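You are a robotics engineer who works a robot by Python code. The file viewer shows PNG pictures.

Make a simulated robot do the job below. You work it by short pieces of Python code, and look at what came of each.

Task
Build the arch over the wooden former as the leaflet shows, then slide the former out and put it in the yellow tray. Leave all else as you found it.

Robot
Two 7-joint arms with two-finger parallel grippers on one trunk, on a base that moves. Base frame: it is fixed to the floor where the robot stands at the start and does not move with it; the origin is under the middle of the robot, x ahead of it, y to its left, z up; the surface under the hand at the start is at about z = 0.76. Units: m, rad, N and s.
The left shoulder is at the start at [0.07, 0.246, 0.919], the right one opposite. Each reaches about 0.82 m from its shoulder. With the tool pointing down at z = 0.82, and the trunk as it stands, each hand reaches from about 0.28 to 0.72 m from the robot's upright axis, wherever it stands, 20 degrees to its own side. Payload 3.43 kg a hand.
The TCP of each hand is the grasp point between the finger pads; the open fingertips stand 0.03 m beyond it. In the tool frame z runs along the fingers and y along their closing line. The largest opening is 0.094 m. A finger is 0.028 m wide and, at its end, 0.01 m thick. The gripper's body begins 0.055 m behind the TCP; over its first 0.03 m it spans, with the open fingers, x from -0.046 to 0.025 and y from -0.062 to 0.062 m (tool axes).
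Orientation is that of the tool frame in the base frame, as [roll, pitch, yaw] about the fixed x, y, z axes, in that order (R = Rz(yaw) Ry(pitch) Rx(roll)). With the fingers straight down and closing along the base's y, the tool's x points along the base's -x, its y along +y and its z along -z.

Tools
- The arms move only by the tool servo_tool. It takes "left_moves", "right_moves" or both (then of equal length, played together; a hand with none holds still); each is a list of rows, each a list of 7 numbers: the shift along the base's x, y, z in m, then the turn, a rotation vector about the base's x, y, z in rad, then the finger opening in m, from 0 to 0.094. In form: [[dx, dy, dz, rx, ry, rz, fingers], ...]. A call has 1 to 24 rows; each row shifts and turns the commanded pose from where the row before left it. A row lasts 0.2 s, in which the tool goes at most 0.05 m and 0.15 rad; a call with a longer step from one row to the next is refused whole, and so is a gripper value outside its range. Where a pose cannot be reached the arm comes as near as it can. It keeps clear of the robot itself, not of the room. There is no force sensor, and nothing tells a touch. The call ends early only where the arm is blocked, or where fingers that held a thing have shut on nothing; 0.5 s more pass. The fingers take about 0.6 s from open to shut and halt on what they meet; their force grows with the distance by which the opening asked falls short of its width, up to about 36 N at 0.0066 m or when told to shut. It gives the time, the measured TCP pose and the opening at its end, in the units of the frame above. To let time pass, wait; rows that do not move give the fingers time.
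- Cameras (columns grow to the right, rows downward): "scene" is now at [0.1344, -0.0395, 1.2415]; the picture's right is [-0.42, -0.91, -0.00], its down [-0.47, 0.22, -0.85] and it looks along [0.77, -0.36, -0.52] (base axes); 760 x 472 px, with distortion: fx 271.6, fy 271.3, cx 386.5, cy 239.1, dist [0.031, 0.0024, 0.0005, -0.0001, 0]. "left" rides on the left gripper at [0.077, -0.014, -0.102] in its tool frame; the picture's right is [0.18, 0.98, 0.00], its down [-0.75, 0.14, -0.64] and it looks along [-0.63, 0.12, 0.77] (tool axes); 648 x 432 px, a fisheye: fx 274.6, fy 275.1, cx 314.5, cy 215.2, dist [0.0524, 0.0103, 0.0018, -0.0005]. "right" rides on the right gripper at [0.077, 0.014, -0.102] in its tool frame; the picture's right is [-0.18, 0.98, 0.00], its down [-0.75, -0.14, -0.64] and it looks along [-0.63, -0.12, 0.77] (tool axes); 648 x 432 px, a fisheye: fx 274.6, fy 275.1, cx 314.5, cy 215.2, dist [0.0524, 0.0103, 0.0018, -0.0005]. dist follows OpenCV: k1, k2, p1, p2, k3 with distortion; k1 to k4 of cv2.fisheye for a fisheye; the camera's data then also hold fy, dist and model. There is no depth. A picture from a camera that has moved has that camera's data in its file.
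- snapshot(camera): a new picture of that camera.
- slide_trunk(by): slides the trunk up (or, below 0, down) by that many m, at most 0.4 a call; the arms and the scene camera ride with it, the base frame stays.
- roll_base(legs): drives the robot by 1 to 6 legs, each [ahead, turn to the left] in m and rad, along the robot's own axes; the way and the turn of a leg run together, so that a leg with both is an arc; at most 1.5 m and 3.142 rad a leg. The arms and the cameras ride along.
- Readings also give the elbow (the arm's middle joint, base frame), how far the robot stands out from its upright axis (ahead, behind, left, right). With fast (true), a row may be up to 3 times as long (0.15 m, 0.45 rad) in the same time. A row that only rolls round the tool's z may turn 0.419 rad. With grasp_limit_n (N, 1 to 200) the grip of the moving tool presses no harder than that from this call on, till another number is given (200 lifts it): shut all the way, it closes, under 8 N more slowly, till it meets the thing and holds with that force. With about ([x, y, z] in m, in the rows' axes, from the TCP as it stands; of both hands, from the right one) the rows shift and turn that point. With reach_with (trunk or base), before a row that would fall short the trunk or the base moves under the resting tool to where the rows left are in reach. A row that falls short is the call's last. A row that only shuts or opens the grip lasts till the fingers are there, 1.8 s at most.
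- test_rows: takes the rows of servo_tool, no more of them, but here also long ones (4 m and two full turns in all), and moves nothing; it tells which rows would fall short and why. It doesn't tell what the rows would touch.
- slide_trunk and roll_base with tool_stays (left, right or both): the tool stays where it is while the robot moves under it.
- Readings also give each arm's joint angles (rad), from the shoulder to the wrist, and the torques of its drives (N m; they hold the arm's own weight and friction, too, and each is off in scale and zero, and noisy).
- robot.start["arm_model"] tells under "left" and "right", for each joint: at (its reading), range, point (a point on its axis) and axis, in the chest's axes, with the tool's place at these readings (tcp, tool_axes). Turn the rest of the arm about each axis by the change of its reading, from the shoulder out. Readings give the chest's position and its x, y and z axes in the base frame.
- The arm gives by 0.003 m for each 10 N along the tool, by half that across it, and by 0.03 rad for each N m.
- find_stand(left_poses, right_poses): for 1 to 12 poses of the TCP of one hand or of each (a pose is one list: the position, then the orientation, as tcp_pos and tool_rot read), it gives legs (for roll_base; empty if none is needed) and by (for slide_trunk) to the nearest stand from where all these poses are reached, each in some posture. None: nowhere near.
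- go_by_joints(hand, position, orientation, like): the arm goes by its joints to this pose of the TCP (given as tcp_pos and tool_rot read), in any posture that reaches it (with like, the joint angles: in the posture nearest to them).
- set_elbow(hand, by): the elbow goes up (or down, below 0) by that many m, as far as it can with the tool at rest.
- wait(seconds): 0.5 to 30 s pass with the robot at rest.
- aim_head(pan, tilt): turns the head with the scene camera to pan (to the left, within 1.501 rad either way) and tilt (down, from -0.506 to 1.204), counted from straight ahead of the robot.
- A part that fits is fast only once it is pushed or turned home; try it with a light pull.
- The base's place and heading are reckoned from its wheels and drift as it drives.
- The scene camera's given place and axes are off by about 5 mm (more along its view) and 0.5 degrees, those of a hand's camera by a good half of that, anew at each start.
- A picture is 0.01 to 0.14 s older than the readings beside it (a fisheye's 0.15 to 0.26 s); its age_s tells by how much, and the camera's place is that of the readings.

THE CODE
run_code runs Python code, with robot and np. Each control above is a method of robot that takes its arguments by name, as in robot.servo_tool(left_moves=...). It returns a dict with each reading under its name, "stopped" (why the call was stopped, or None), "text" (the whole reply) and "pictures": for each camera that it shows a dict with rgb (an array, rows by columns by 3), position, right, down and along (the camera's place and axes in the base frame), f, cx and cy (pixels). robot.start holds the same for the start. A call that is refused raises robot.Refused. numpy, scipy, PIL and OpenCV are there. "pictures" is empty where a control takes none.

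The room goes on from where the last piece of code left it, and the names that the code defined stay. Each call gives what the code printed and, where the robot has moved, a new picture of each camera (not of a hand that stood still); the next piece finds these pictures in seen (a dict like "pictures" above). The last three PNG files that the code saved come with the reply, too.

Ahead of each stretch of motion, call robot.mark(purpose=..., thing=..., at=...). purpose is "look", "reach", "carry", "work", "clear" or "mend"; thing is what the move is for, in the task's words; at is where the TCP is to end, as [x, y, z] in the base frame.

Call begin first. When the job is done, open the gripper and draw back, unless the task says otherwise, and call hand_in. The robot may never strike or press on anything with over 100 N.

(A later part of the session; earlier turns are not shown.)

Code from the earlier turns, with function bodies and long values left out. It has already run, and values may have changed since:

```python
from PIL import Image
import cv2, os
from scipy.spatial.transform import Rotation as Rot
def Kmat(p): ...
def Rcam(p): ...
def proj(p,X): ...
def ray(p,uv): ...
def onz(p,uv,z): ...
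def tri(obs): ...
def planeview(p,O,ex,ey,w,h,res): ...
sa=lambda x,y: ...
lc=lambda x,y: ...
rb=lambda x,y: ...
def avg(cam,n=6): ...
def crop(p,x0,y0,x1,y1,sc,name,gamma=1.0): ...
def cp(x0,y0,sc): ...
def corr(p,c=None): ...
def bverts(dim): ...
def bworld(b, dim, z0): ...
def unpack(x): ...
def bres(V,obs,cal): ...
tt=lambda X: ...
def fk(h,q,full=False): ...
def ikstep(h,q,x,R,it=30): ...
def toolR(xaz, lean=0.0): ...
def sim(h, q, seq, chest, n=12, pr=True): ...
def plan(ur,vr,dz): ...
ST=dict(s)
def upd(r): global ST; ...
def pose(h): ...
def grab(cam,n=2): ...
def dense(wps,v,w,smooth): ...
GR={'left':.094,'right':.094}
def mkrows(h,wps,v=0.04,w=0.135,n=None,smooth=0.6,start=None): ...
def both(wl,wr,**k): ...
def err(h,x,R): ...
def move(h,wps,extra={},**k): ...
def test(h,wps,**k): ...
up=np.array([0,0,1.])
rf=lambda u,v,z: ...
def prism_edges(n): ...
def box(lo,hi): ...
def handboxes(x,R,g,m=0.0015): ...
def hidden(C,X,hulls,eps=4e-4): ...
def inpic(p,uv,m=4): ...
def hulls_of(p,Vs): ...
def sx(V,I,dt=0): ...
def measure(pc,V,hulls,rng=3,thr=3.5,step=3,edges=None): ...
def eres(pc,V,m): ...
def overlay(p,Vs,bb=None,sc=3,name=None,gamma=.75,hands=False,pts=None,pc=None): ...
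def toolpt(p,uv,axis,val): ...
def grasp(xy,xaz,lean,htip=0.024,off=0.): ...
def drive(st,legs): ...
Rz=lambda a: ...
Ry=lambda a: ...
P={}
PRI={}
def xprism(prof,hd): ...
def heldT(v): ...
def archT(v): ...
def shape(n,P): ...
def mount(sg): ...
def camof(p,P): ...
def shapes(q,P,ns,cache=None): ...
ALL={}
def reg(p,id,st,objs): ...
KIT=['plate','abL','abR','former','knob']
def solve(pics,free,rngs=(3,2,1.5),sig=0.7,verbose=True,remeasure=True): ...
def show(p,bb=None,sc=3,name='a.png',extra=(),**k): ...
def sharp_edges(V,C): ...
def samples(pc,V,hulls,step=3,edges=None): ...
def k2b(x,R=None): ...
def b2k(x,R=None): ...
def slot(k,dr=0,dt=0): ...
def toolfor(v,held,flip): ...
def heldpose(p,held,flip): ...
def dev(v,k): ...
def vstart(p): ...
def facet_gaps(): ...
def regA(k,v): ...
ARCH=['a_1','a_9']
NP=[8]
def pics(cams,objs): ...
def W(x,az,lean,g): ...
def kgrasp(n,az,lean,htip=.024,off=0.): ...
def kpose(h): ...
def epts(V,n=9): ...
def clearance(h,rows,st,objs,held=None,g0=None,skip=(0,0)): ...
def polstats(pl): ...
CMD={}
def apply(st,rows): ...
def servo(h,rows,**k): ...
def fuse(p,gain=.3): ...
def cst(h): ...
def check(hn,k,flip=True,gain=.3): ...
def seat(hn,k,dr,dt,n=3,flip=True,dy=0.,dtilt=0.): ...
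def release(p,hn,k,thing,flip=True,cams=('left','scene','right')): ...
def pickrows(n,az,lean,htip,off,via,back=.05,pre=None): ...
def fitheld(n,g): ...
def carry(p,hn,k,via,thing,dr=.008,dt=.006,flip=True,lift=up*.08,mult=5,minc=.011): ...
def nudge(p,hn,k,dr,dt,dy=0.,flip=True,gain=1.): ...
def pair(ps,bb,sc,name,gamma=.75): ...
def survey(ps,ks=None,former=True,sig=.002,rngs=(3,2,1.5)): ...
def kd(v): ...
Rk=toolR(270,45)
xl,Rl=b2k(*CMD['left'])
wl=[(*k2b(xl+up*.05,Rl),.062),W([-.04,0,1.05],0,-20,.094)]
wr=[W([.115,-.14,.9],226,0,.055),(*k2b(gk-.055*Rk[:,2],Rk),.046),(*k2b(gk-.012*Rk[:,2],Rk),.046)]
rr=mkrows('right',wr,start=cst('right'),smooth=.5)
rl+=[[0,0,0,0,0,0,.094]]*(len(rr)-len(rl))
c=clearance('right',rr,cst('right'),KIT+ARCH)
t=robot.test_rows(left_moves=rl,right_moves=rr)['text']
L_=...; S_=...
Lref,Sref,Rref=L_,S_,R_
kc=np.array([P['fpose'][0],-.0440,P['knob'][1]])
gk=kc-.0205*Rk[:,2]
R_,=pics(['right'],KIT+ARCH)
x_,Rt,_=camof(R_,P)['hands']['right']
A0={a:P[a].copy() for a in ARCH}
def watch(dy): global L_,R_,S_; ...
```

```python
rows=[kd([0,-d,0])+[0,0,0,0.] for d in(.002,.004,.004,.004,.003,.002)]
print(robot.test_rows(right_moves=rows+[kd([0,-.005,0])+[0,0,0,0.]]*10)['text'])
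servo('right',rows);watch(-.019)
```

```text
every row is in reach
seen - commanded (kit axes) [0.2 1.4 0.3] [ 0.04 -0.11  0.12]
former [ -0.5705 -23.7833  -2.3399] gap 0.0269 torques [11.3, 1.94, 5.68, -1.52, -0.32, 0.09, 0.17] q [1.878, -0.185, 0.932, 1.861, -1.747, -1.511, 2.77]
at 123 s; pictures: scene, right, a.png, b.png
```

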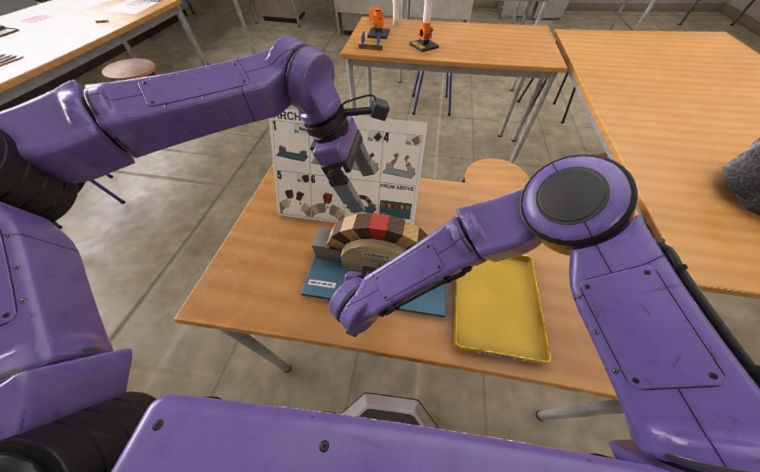

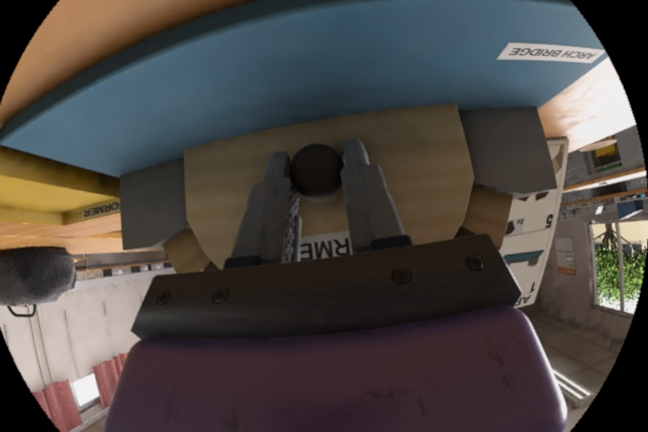

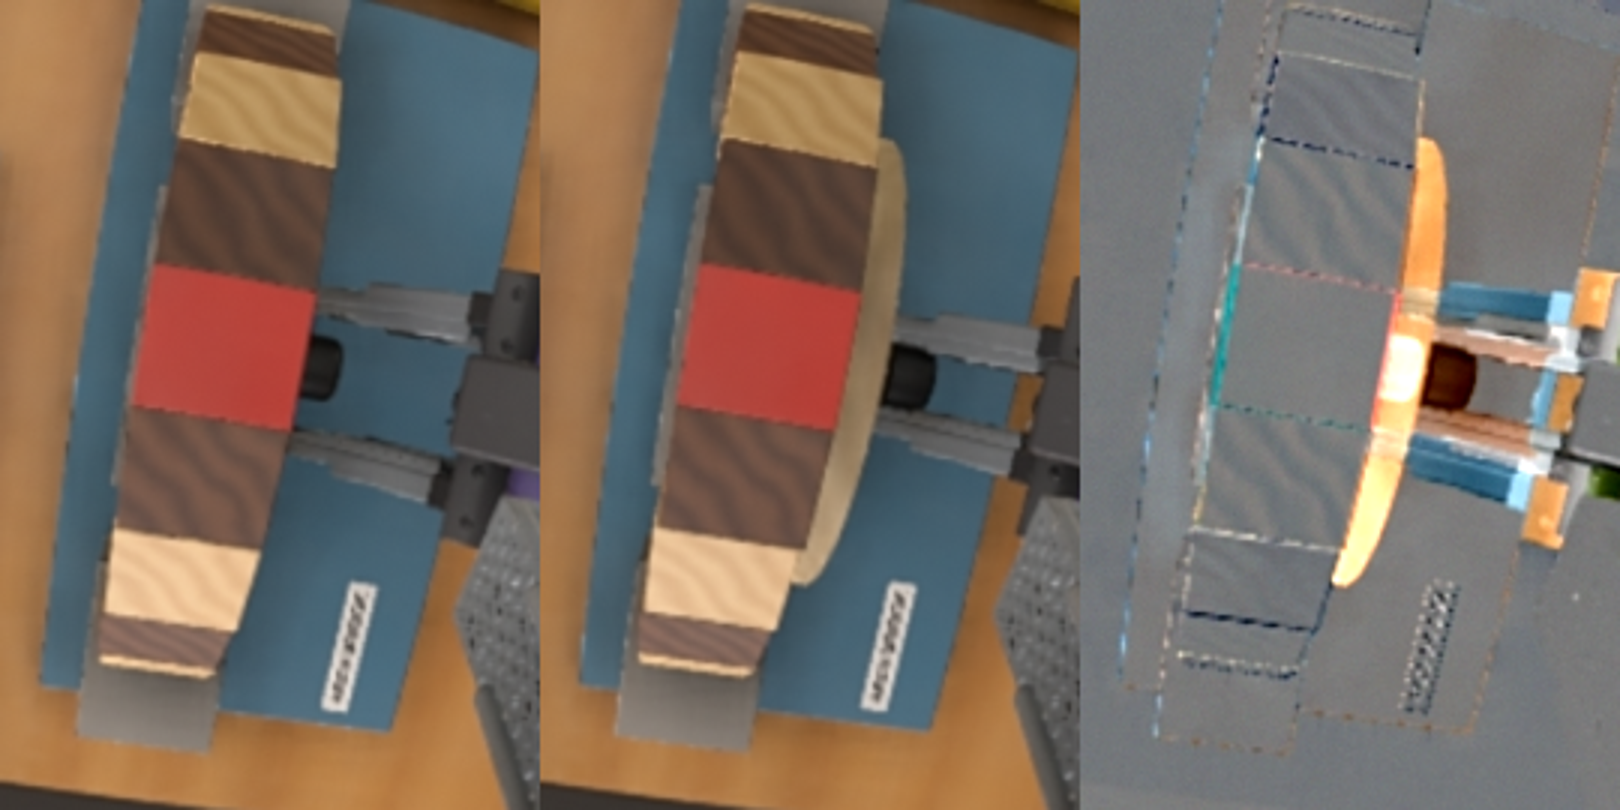

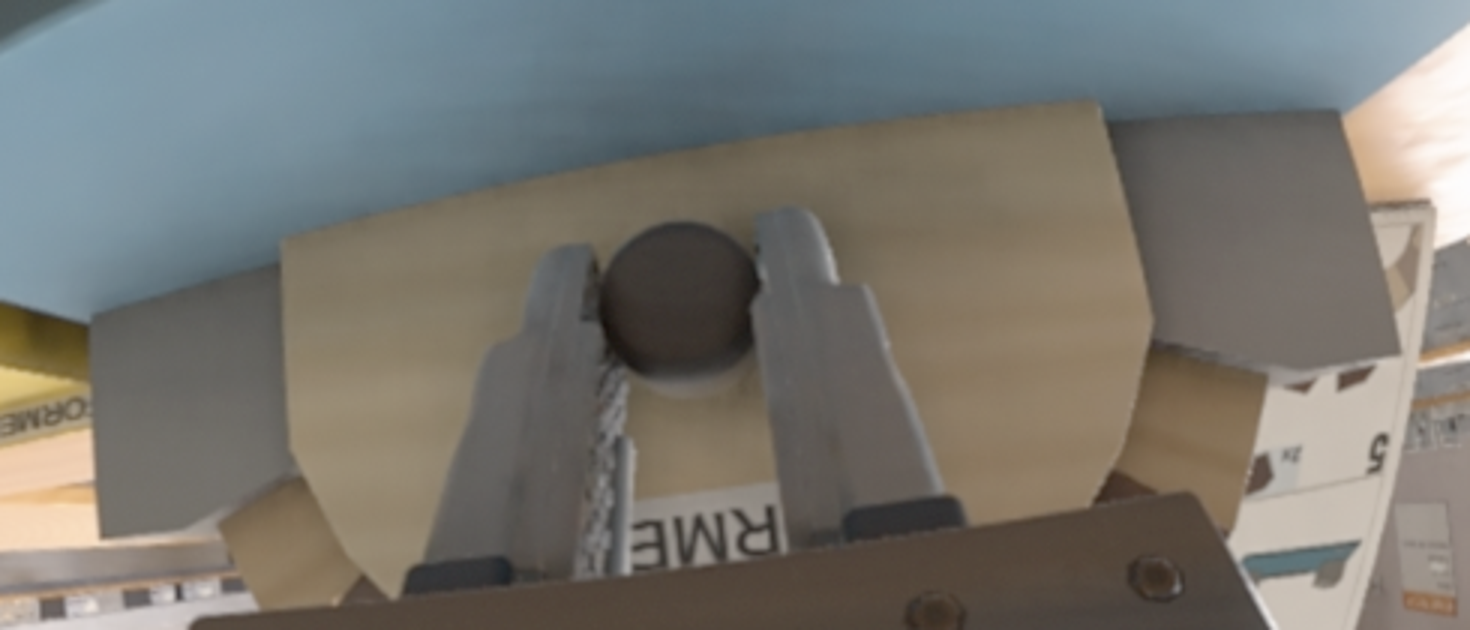

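```python
def ysurvey(ps):
    for a in ARCH:PRI[a]=(A0[a].copy(),np.array([.0005,.003,.0005,.004,.01,.015]))
    solve(ps,ARCH,rngs=(3,2,1.5),verbose=False)
    for k in range(1,10):
        a='a_%d'%k;V=shape(a,P);print(k,'centre y %.2f  top y %.2f'%(V.mean(0)[1]*1e3,V[:4].mean(0)[1]*1e3),dev(P[a],k))
ysurvey([L_,S_,R_])
pair([Sref,S_],(310,200,450,280),6,'a.png');pair([Lref,L_],(260,0,380,230),6,'b.png')
for q in ALL.values():
    if q['cam']=='right' and int(q['id'][1:])>=NP[0]-3:
        x_,Rt,_=camof(q,P)['hands']['right'];x2,R2_=b2k(*q['hands']['right'][:2]);print(q['id'],(x_-gk)*1e3,np.degrees(Rot.from_matrix(Rt@Rk.T).as_rotvec()),'reading',(x2-gk)*1e3,np.degrees(Rot.from_matrix(R2_@Rk.T).as_rotvec()))
```

```text
1 centre y 0.26  top y 0.10 slot 1: tang -0.23  y +0.43  rad +0.94 mm; tilt +0.50 rx +0.03 rz +0.50 deg
2 centre y 0.78  top y 0.79 slot 2: tang -0.13  y +0.78  rad -0.15 mm; tilt -0.88 rx +0.25 rz -0.23 deg
3 centre y -0.09  top y -0.06 slot 3: tang -0.15  y -0.13  rad +0.57 mm; tilt -0.00 rx -0.04 rz -0.11 deg
4 centre y -1.69  top y -1.66 slot 4: tang -0.13  y -1.71  rad +0.94 mm; tilt -0.00 rx -0.08 rz +0.06 deg
5 centre y -1.64  top y -1.78 slot 5: tang -0.80  y -1.50  rad +0.84 mm; tilt +0.31 rx +0.39 rz +0.14 deg
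6 centre y -1.47  top y -1.65 slot 6: tang -1.48  y -1.29  rad +0.67 mm; tilt +0.47 rx +0.55 rz +0.08 deg
7 centre y -0.94  top y -0.95 slot 7: tang -0.74  y -0.93  rad +0.38 mm; tilt -0.84 rx +0.06 rz +0.05 deg
8 centre y 0.18  top y 0.19 slot 8: tang -0.68  y +0.16  rad -0.31 mm; tilt +0.19 rx +0.13 rz +0.18 deg
9 centre y -1.30  top y -1.26 slot 9: tang -0.02  y -1.34  rad -0.49 mm; tilt -0.04 rx -0.28 rz -0.01 deg
R49 [ 0.0597 -0.6617  1.4327] [-0.4238  0.1105  0.3369] reading [-1.0205  0.6092  0.1469] [-0.1374 -0.0243  0.184 ]
R50 [0.2462 1.4776 0.2492] [-0.5053 -0.0737  0.2894] reading [-0.6105  0.5655  0.0469] [-0.1374 -0.0243  0.184 ]
R51 [-0.0245 -4.8498  0.1692] [-0.4552 -0.0832  0.2823] reading [-0.5448 -5.6855  0.0469] [-0.1373 -0.0244  0.2413]
R52 [  0.2028 -23.6549  -0.0693] [ 0.0234 -0.1137  0.113 ] reading [  0.4148 -24.837    0.2469] [ 0.0347 -0.1049  0.1602]
at 123 s; pictures: a.png, b.png
```

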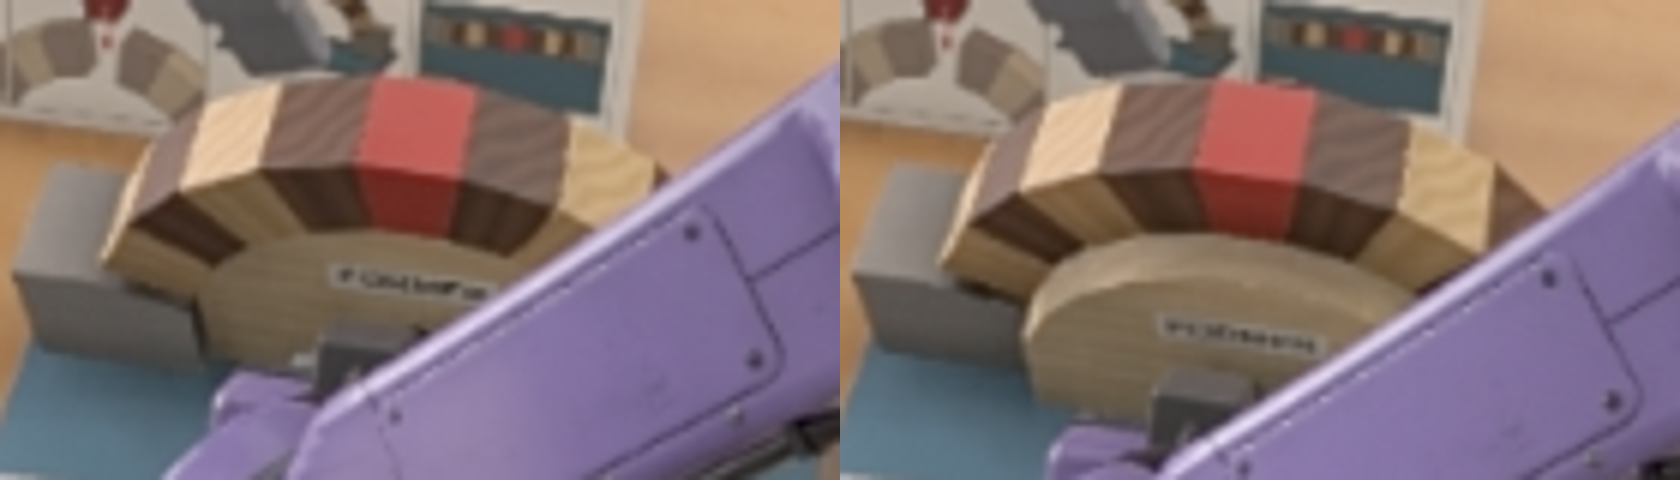

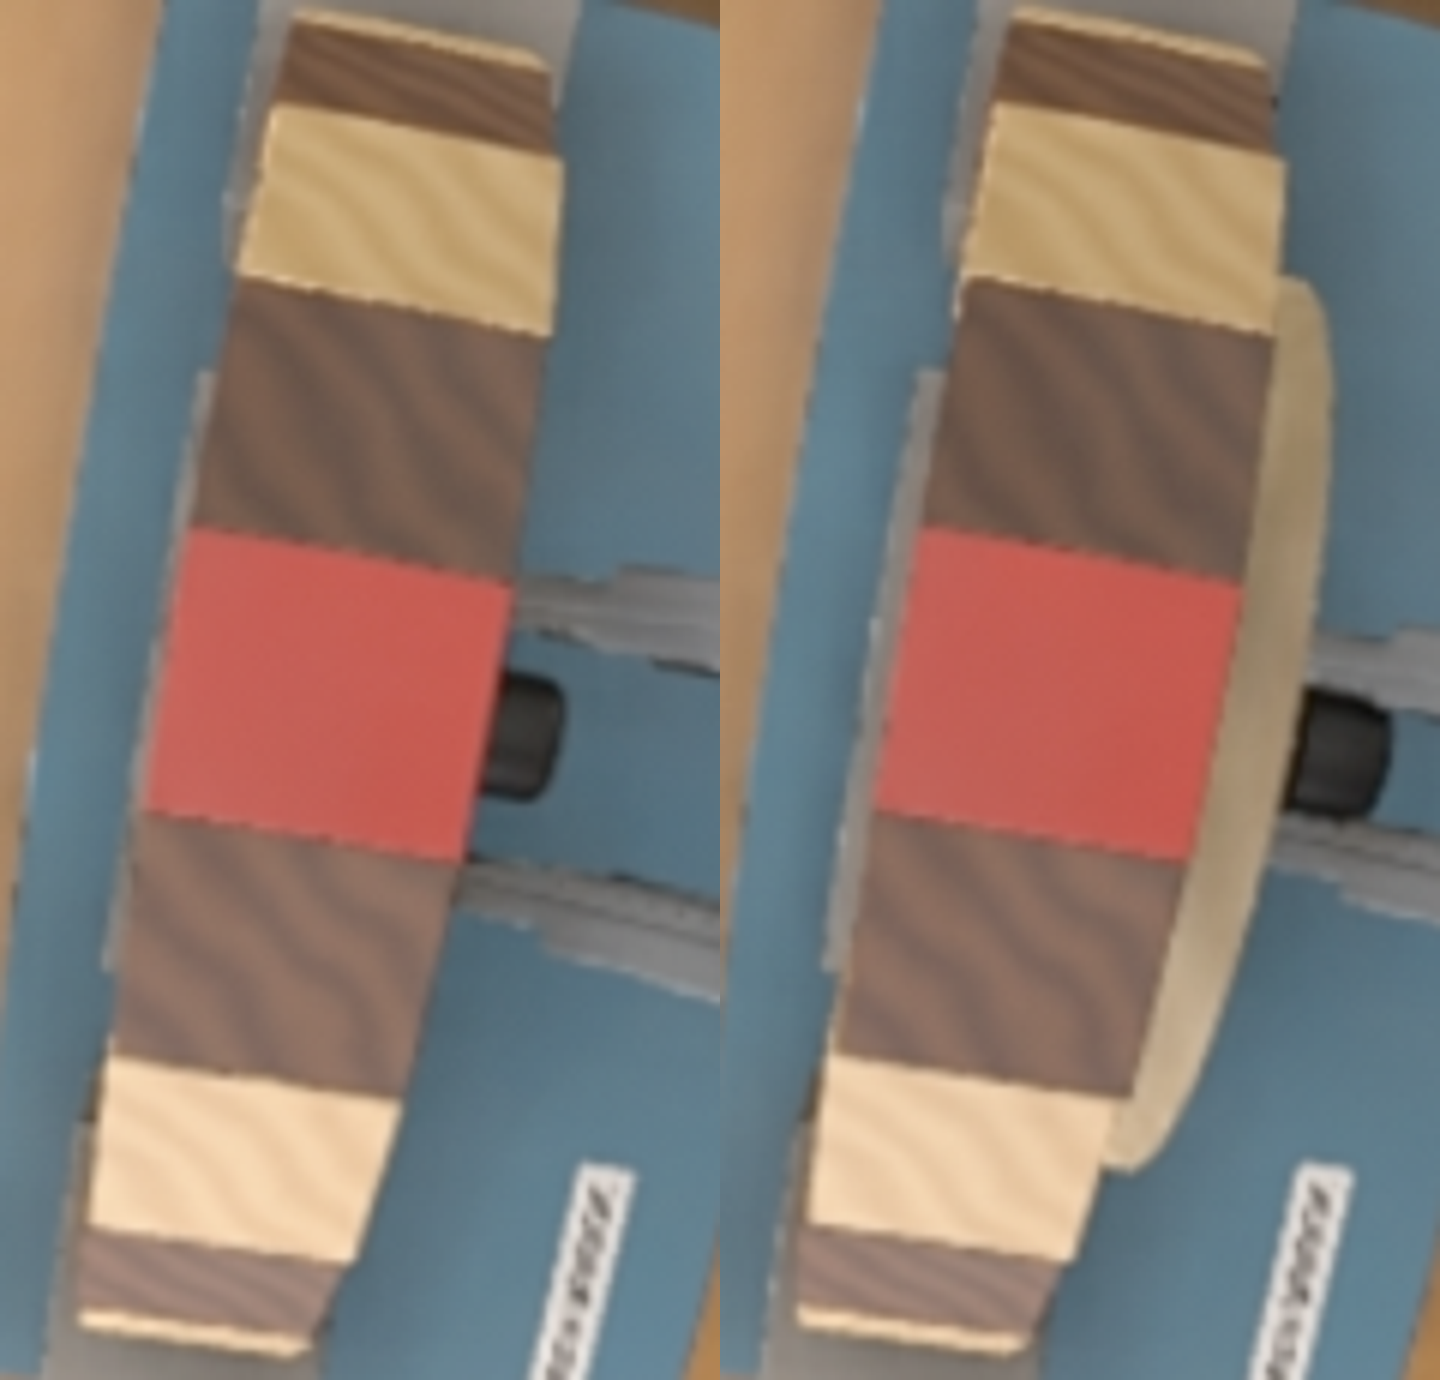

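```python
Lref0=Lref;Lref=L_
rows=[kd([0,-.001,-.0003])+kd([-.006,0,0])+[0.]]+[kd([0,-d,0])+[0,0,0,0.] for d in(.002,.0025,.0025,.002)]
servo('right',rows);watch(-.010);ysurvey([L_,S_,R_])
```

```text
seen - commanded (kit axes) [0.1 0.9 0.3] [ 0.09 -0.12  0.19]
former [ -0.4664 -34.5858  -0.3184] gap 0.0269 torques [10.63, 1.71, 5.65, -1.51, -0.13, 0.05, 0.04] q [1.887, -0.199, 0.935, 1.883, -1.733, -1.527, 2.8]
1 centre y 0.37  top y 0.23 slot 1: tang -0.26  y +0.51  rad +0.91 mm; tilt +0.52 rx -0.02 rz +0.44 deg
2 centre y 0.43  top y 0.55 slot 2: tang -0.18  y +0.31  rad -0.14 mm; tilt -0.89 rx +0.24 rz -0.67 deg
3 centre y -0.78  top y -0.59 slot 3: tang -0.16  y -0.96  rad +0.61 mm; tilt +0.01 rx -0.20 rz -0.65 deg
4 centre y -3.55  top y -3.47 slot 4: tang -0.09  y -3.64  rad +0.96 mm; tilt +0.02 rx -0.17 rz -0.29 deg
5 centre y -4.38  top y -4.54 slot 5: tang -0.73  y -4.22  rad +0.81 mm; tilt +0.31 rx +0.44 rz -0.35 deg
6 centre y -3.93  top y -4.07 slot 6: tang -1.38  y -3.79  rad +0.81 mm; tilt +0.41 rx +0.50 rz +0.32 deg
7 centre y -2.15  top y -2.00 slot 7: tang -0.50  y -2.31  rad +0.48 mm; tilt -0.76 rx -0.07 rz +0.71 deg
8 centre y -0.34  top y -0.14 slot 8: tang -0.62  y -0.54  rad -0.15 mm; tilt +0.20 rx +0.07 rz +0.82 deg
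9 centre y -0.73  top y -0.62 slot 9: tang +0.05  y -0.84  rad -0.32 mm; tilt -0.00 rx -0.36 rz +0.16 deg
at 124 s; pictures: scene, right, a.png, b.png
```

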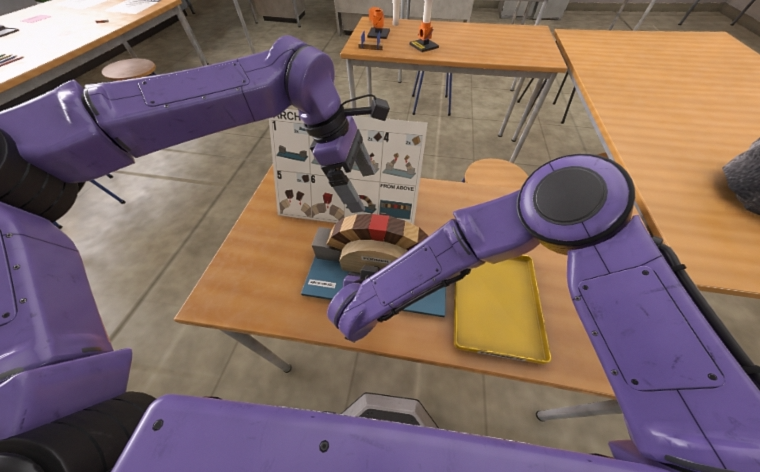

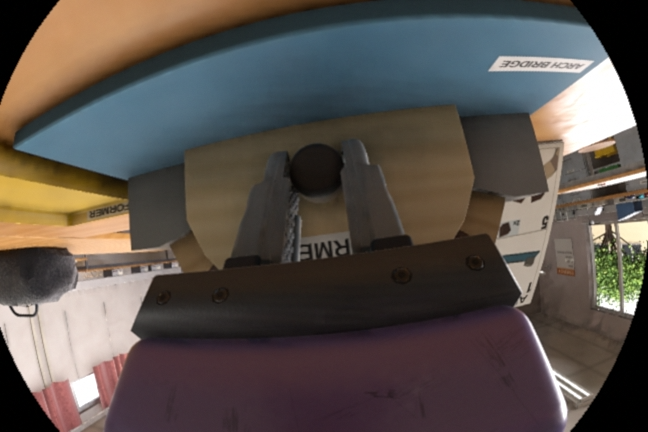

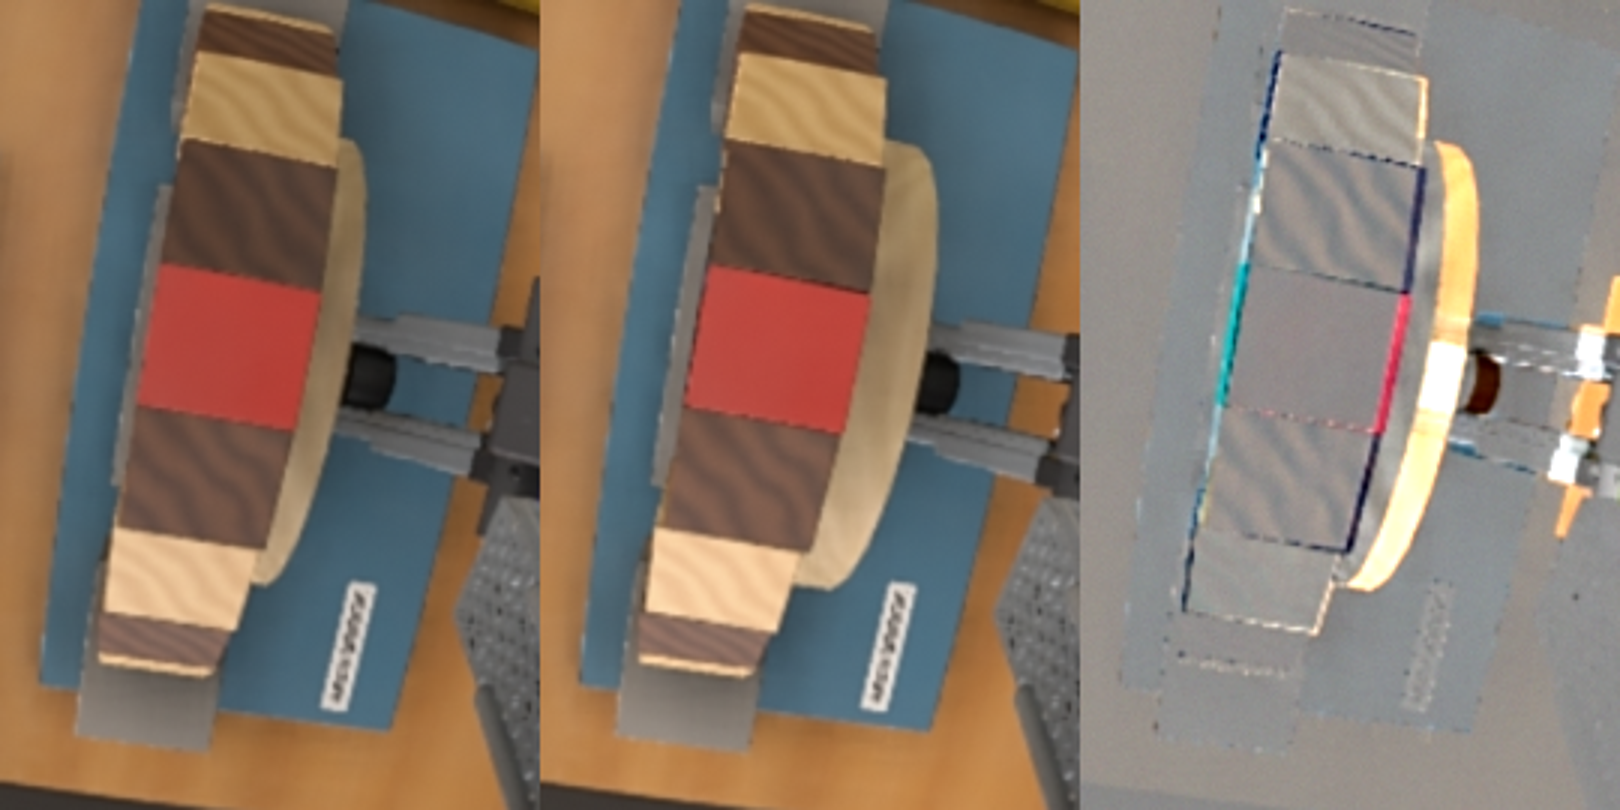

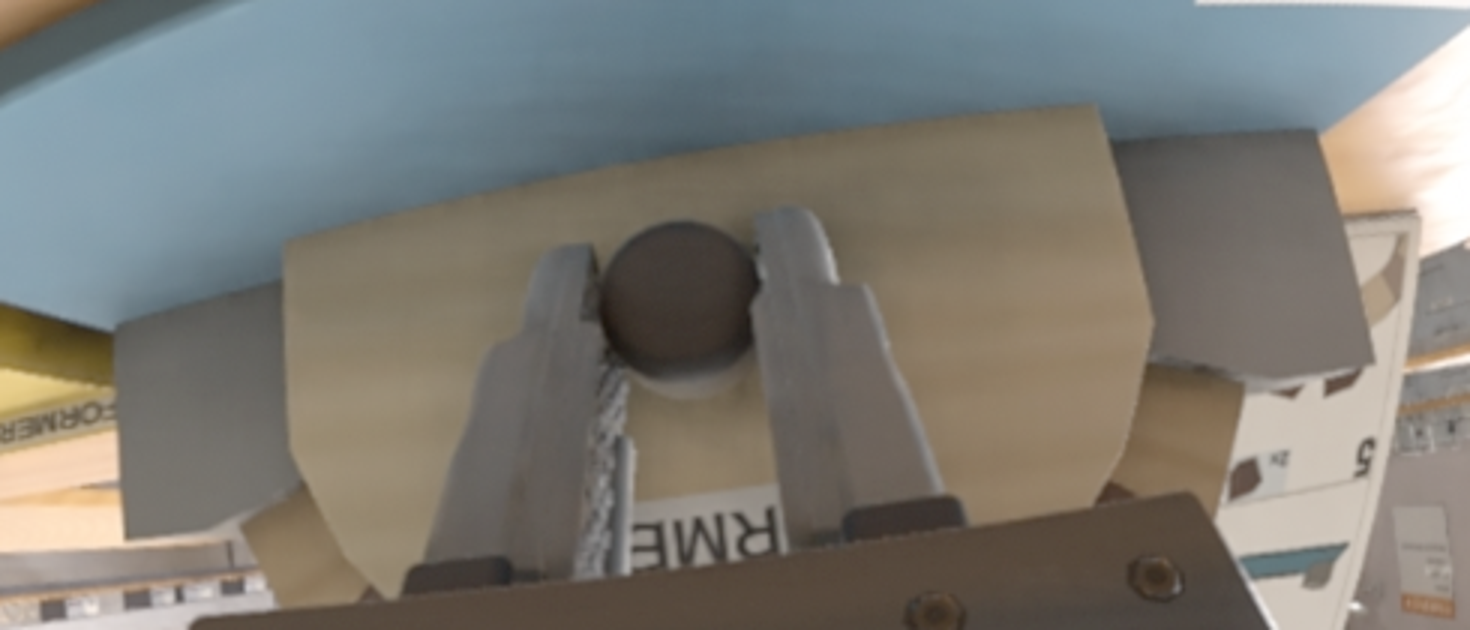

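```python
_shape=shape
P['ftilt']=np.zeros(3) # height, pitch (about x), roll (about y), about the middle of the former's sole
def fT(P):
    t=P['ftilt'];return np.array([*P['fpose'][:2],P['plate'][3]+t[0]]),Rz(P['fpose'][2])@Rot.from_rotvec([t[1],t[2],0]).as_matrix()
def shape(n,P):
    if n in('former','knob'):
        V=_shape(n,{**P,'fpose':np.zeros(3)})-[0,0,P['plate'][3]];t_,R_=fT(P);return V@R_.T+t_
    return _shape(n,P)
def fitformer(ps,rngs=(3,2,1.5)):
    PRI['fpose']=(P['fpose'].copy(),np.array([.003,.005,.02]));PRI['ftilt']=(P['ftilt'].copy(),np.array([.002,.05,.02]))
    sd=solve(ps,['fpose','ftilt'],rngs=rngs,verbose=False);V=shape('former',P)
    print('former xy',np.round(P['fpose'][:2]*1e3,2),'dz %.2f'%(P['ftilt'][0]*1e3),'pitch/roll/yaw deg',np.round(np.degrees([*P['ftilt'][1:],P['fpose'][2]]),2),'+-',np.round(sd['ftilt']*[1e3,57,57],2),'rear top y,z',np.round(V[16,1:]*1e3,1),'sole front/rear',np.round((V[[10,11]].mean(0)[2]-P['plate'][3])*1e3,2),np.round((V[[22,23]].mean(0)[2]-P['plate'][3])*1e3,2))
Anow={a:P[a].copy() for a in ARCH};N=NP[0]
for i,y in((N-5,0),(N-2,-.0055),(N-1,-.0238),(N,-.0346)):
    P.update({a:(Anow if i==N else A0)[a].copy() for a in ARCH});P['fpose']=np.array([-.0005,y,0]);P['ftilt']=np.zeros(3)
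    fitformer([ALL[c+str(i)] for c in'LSR'])
a,b=ALL['R%d'%(N-3)],R_
Image.fromarray(np.vstack([np.array(Image.fromarray((255*(q['rgb']/255.)**.6).astype(np.uint8)).crop((170,90,490,275)).resize((1280,740),Image.BICUBIC)) for q in(a,b)])).save('a.png')
show(L_,(260,0,440,240),6,'b.png');show(S_,(300,200,450,290),9,'c.png');
```

```text
former xy [-0.24  0.02] dz 0.59 pitch/roll/yaw deg [ 0.51  0.03 -0.26] +- [0.14 0.19 0.12] rear top y,z [ 19.  893.7] sole front/rear 0.41 0.76
former xy [-0.63 -5.61] dz 0.35 pitch/roll/yaw deg [0.12 0.01 0.17] +- [0.12 0.17 0.11] rear top y,z [ 14.1 893.3] sole front/rear 0.31 0.39
former xy [ -0.5  -24.49] dz 0.44 pitch/roll/yaw deg [-0.4  -0.05 -0.32] +- [0.1  0.13 0.1 ] rear top y,z [ -3.6 893.2] sole front/rear 0.57 0.3
former xy [ -0.56 -34.08] dz 0.65 pitch/roll/yaw deg [ 0.75  0.06 -0.02] +- [0.09 0.12 0.09] rear top y,z [-15.6 893.9] sole front/rear 0.39 0.91
at 124 s; pictures: a.png, b.png, c.png
```

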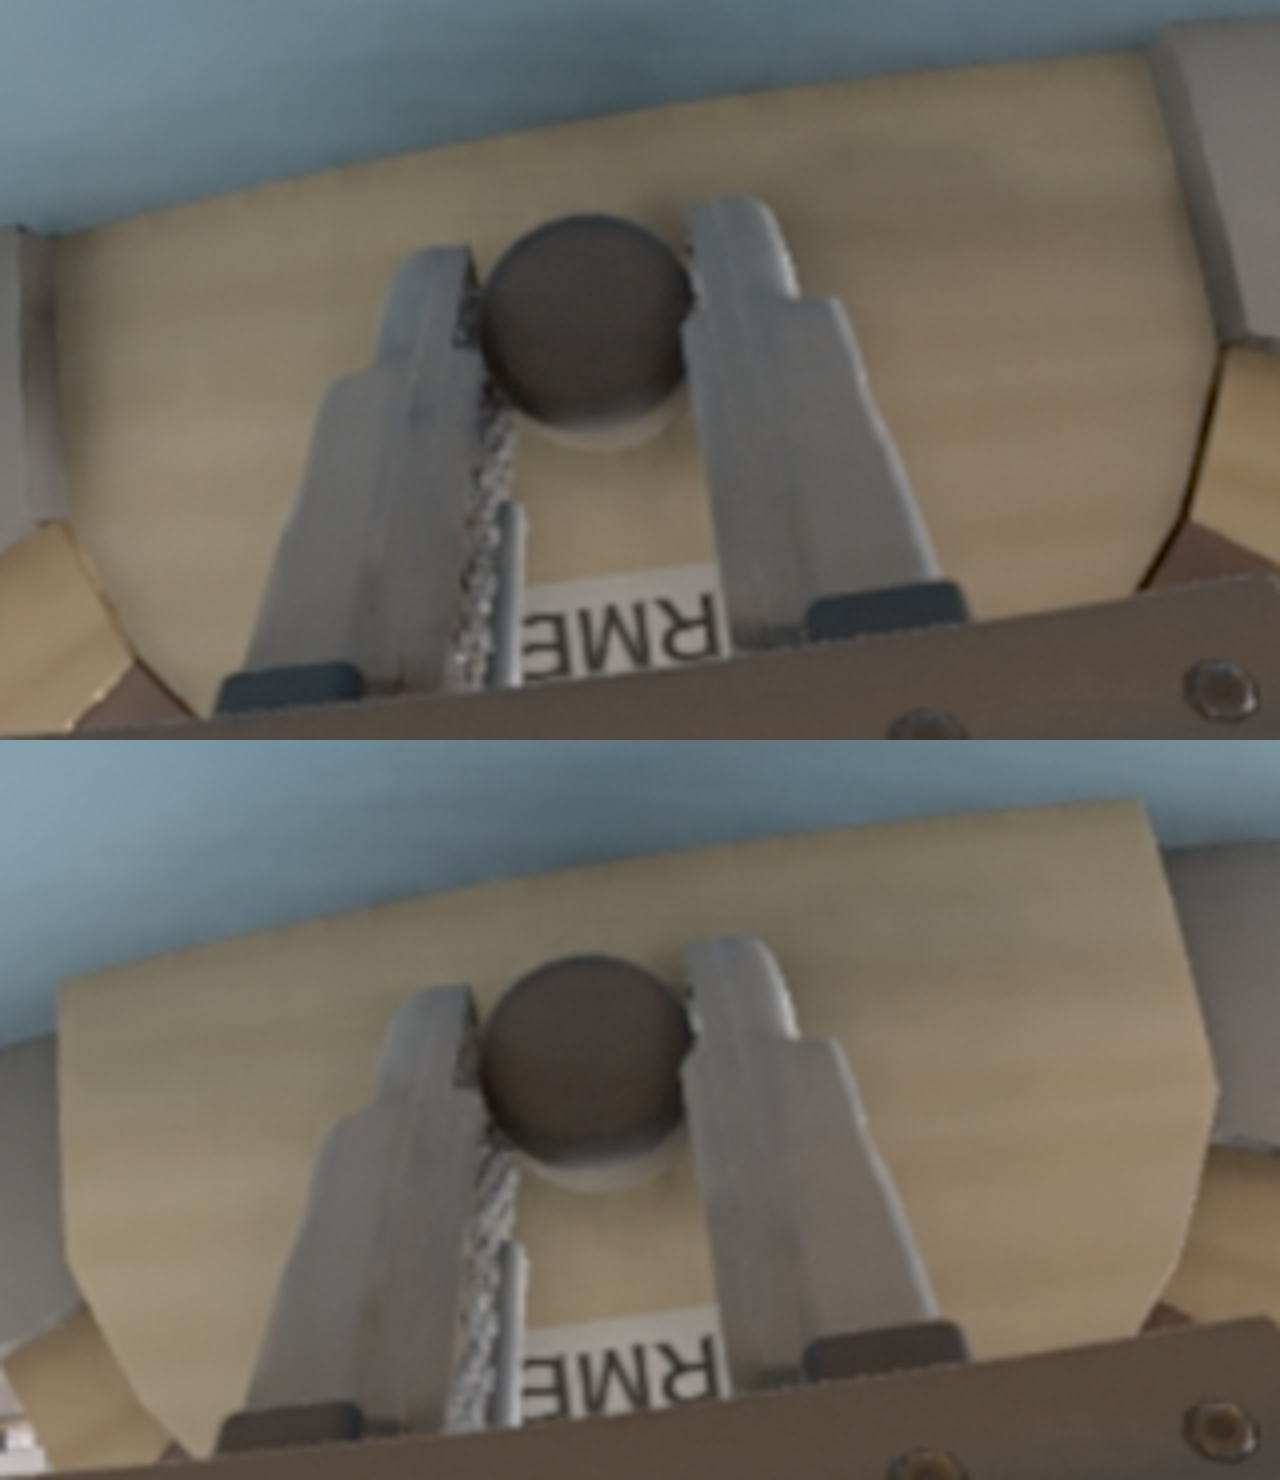

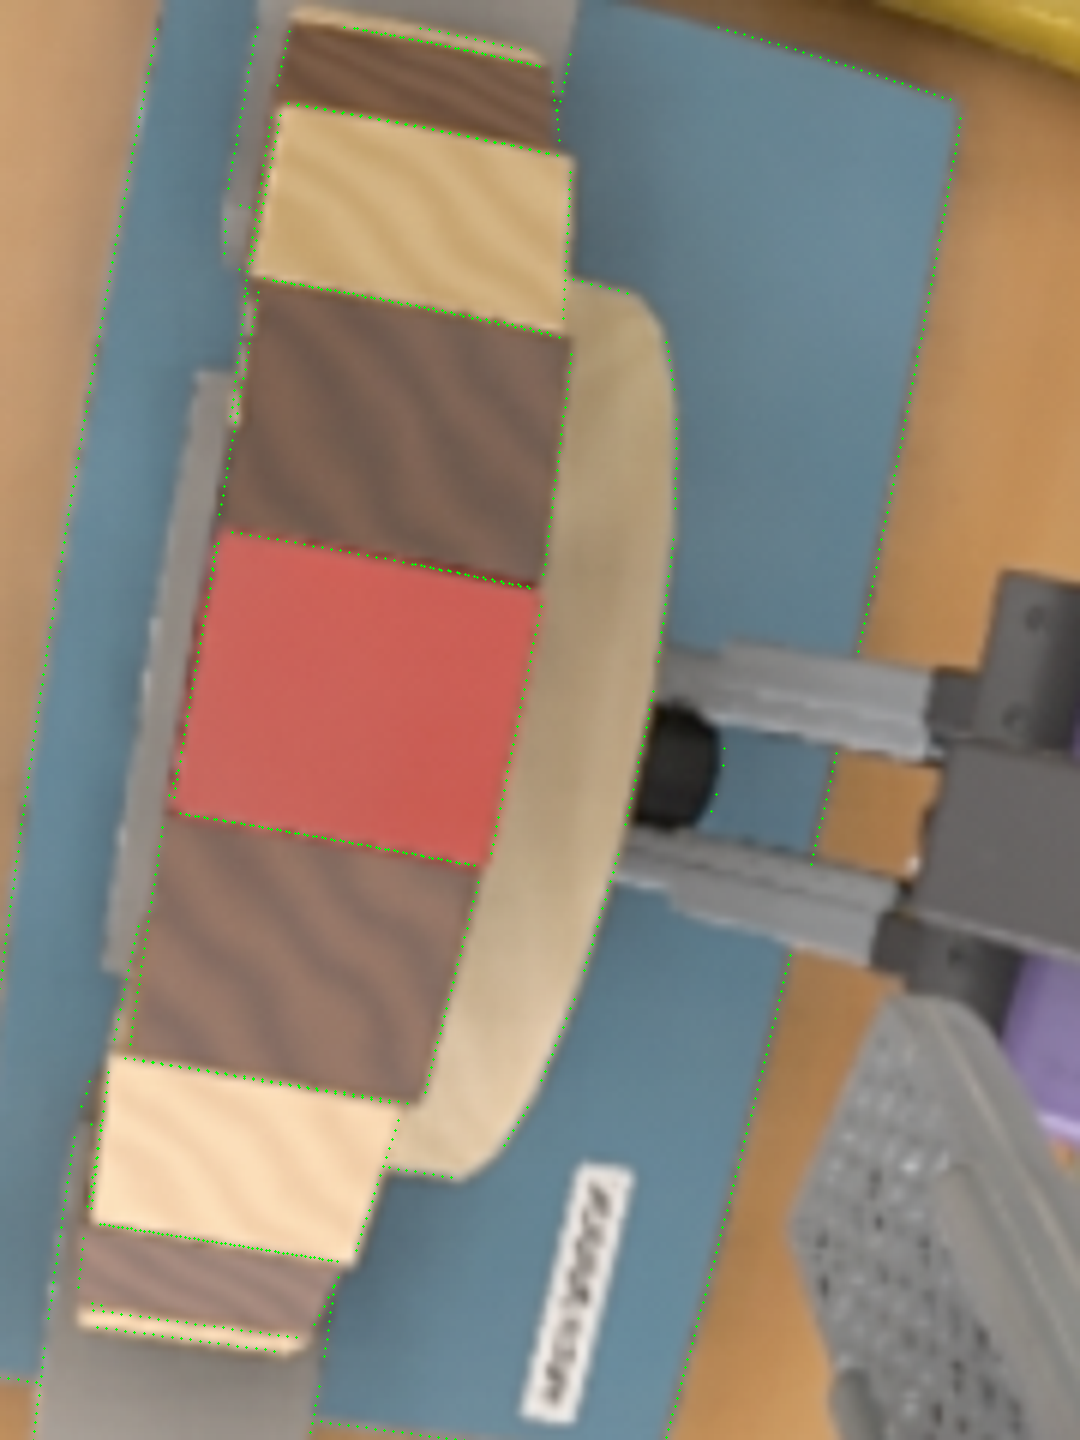

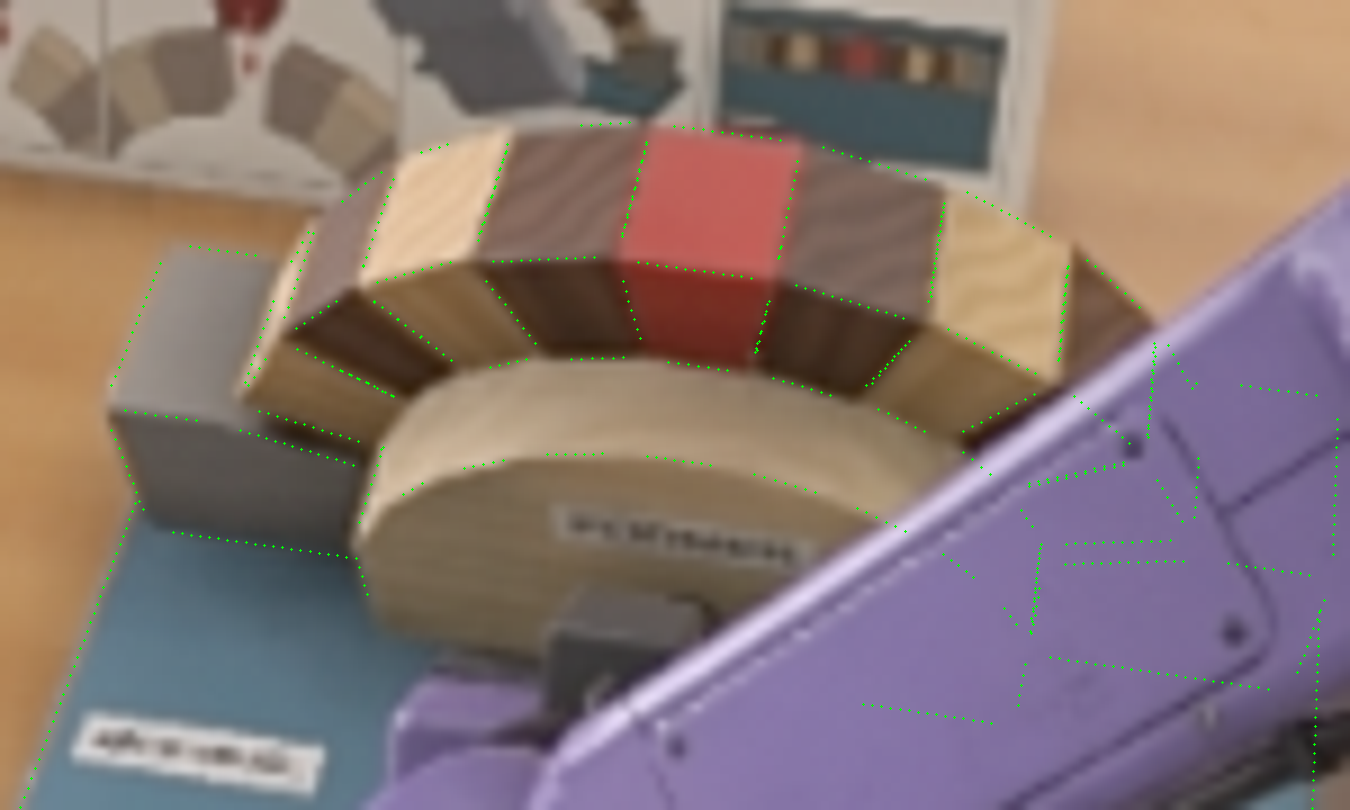

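```python
xc,Rc=b2k(*CMD['right']);piv=np.array([0,-.054,P['plate'][3]]);dR=Rot.from_rotvec([-np.radians(2.2),0,0]).as_matrix()
xt=piv+dR@(xc-piv)+[0,0,.0002];print((xt-xc)*1e3)
robot.mark(purpose='mend',thing='wooden former',at=list(map(float,k2b(xt))))
Lref=L_;Rprev=R_
servo('right',mkrows('right',[(*k2b(xt,dR@Rc),0)],start=cst('right'),n=3))
P['ftilt'][1]=-.003
watch(0);fitformer([L_,S_,R_]);ysurvey([L_,S_,R_])
x_,Rt,_=camof(R_,P)['hands']['right'];x2,R2_=kpose('right');print((x_-gk)*1e3,np.degrees(Rot.from_matrix(Rt@Rk.T).as_rotvec()),'reading',(x2-gk)*1e3,np.degrees(Rot.from_matrix(R2_@Rk.T).as_rotvec()))
def shift(a,b,bb):
    g=lambda q:cv2.GaussianBlur(q['rgb'].astype(np.float32).mean(2),(0,0),.8)
    t=g(a)[bb[1]:bb[3],bb[0]:bb[2]];M=np.array([[1,0,bb[0]],[0,1,bb[1]]],np.float32)
    try:_,M=cv2.findTransformECC(t,g(b),M,cv2.MOTION_TRANSLATION,(3,100,1e-6),None,1)
    except Exception: return None
    return np.round(M[:,2]-bb[:2],2)
def ingrip():
    for i in range(50,NP[0]+1):print(i,'label',shift(ALL['R50'],ALL['R%d'%i],(305,226,346,251)),'knob',shift(ALL['R50'],ALL['R%d'%i],(296,138,338,162)))
ingrip()
```

```text
[0.     2.1974 1.6745]
seen - commanded (kit axes) [0.4 0.2 0.3] [ 0.02 -0.14  0.45]
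former [ -0.378  -34.1521   3.4601] gap 0.0269 torques [11.45, 1.83, 5.58, -1.88, -0.21, -0.08, -0.03] q [1.887, -0.176, 0.949, 1.878, -1.717, -1.494, 2.745]
former xy [ -0.62 -33.64] dz 0.48 pitch/roll/yaw deg [ 0.15 -0.01  0.11] +- [0.09 0.12 0.1 ] rear top y,z [-14.  893.5] sole front/rear 0.42 0.53
1 centre y 0.88  top y 0.72 slot 1: tang -0.25  y +1.04  rad +0.96 mm; tilt +0.50 rx +0.04 rz +0.48 deg
2 centre y 0.51  top y 0.55 slot 2: tang -0.06  y +0.47  rad -0.17 mm; tilt -0.86 rx +0.22 rz -0.35 deg
3 centre y -1.01  top y -0.87 slot 3: tang -0.09  y -1.15  rad +0.55 mm; tilt +0.01 rx -0.16 rz -0.48 deg
4 centre y -3.89  top y -3.84 slot 4: tang -0.02  y -3.93  rad +0.88 mm; tilt +0.02 rx -0.11 rz -0.05 deg
5 centre y -4.56  top y -4.75 slot 5: tang -0.70  y -4.36  rad +0.70 mm; tilt +0.33 rx +0.53 rz +0.13 deg
6 centre y -4.09  top y -4.27 slot 6: tang -1.42  y -3.90  rad +0.59 mm; tilt +0.49 rx +0.54 rz +0.01 deg
7 centre y -2.26  top y -2.28 slot 7: tang -0.73  y -2.23  rad +0.28 mm; tilt -0.80 rx +0.12 rz +0.05 deg
8 centre y -1.30  top y -1.26 slot 8: tang -0.65  y -1.34  rad -0.25 mm; tilt +0.09 rx +0.17 rz +0.31 deg
9 centre y -0.34  top y -0.13 slot 9: tang -0.24  y -0.54  rad -0.31 mm; tilt -0.04 rx -0.41 rz +0.43 deg
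[  0.0718 -32.2908   1.1736] [-2.5629 -0.1464  0.36  ] reading [ -0.3482 -33.8291   0.2469] [-2.3145 -0.0333  0.4136]
50 label [0. 0.] knob [0. 0.]
51 label [-0.04 -0.03] knob [0.08 0.19]
52 label [-0.05  0.22] knob [0.01 0.41]
53 label [-0.07  1.04] knob [-0.2   0.24]
54 label [-0.11  1.36] knob [-0.24  0.02]
at 125 s; pictures: scene, a.png, b.png
```

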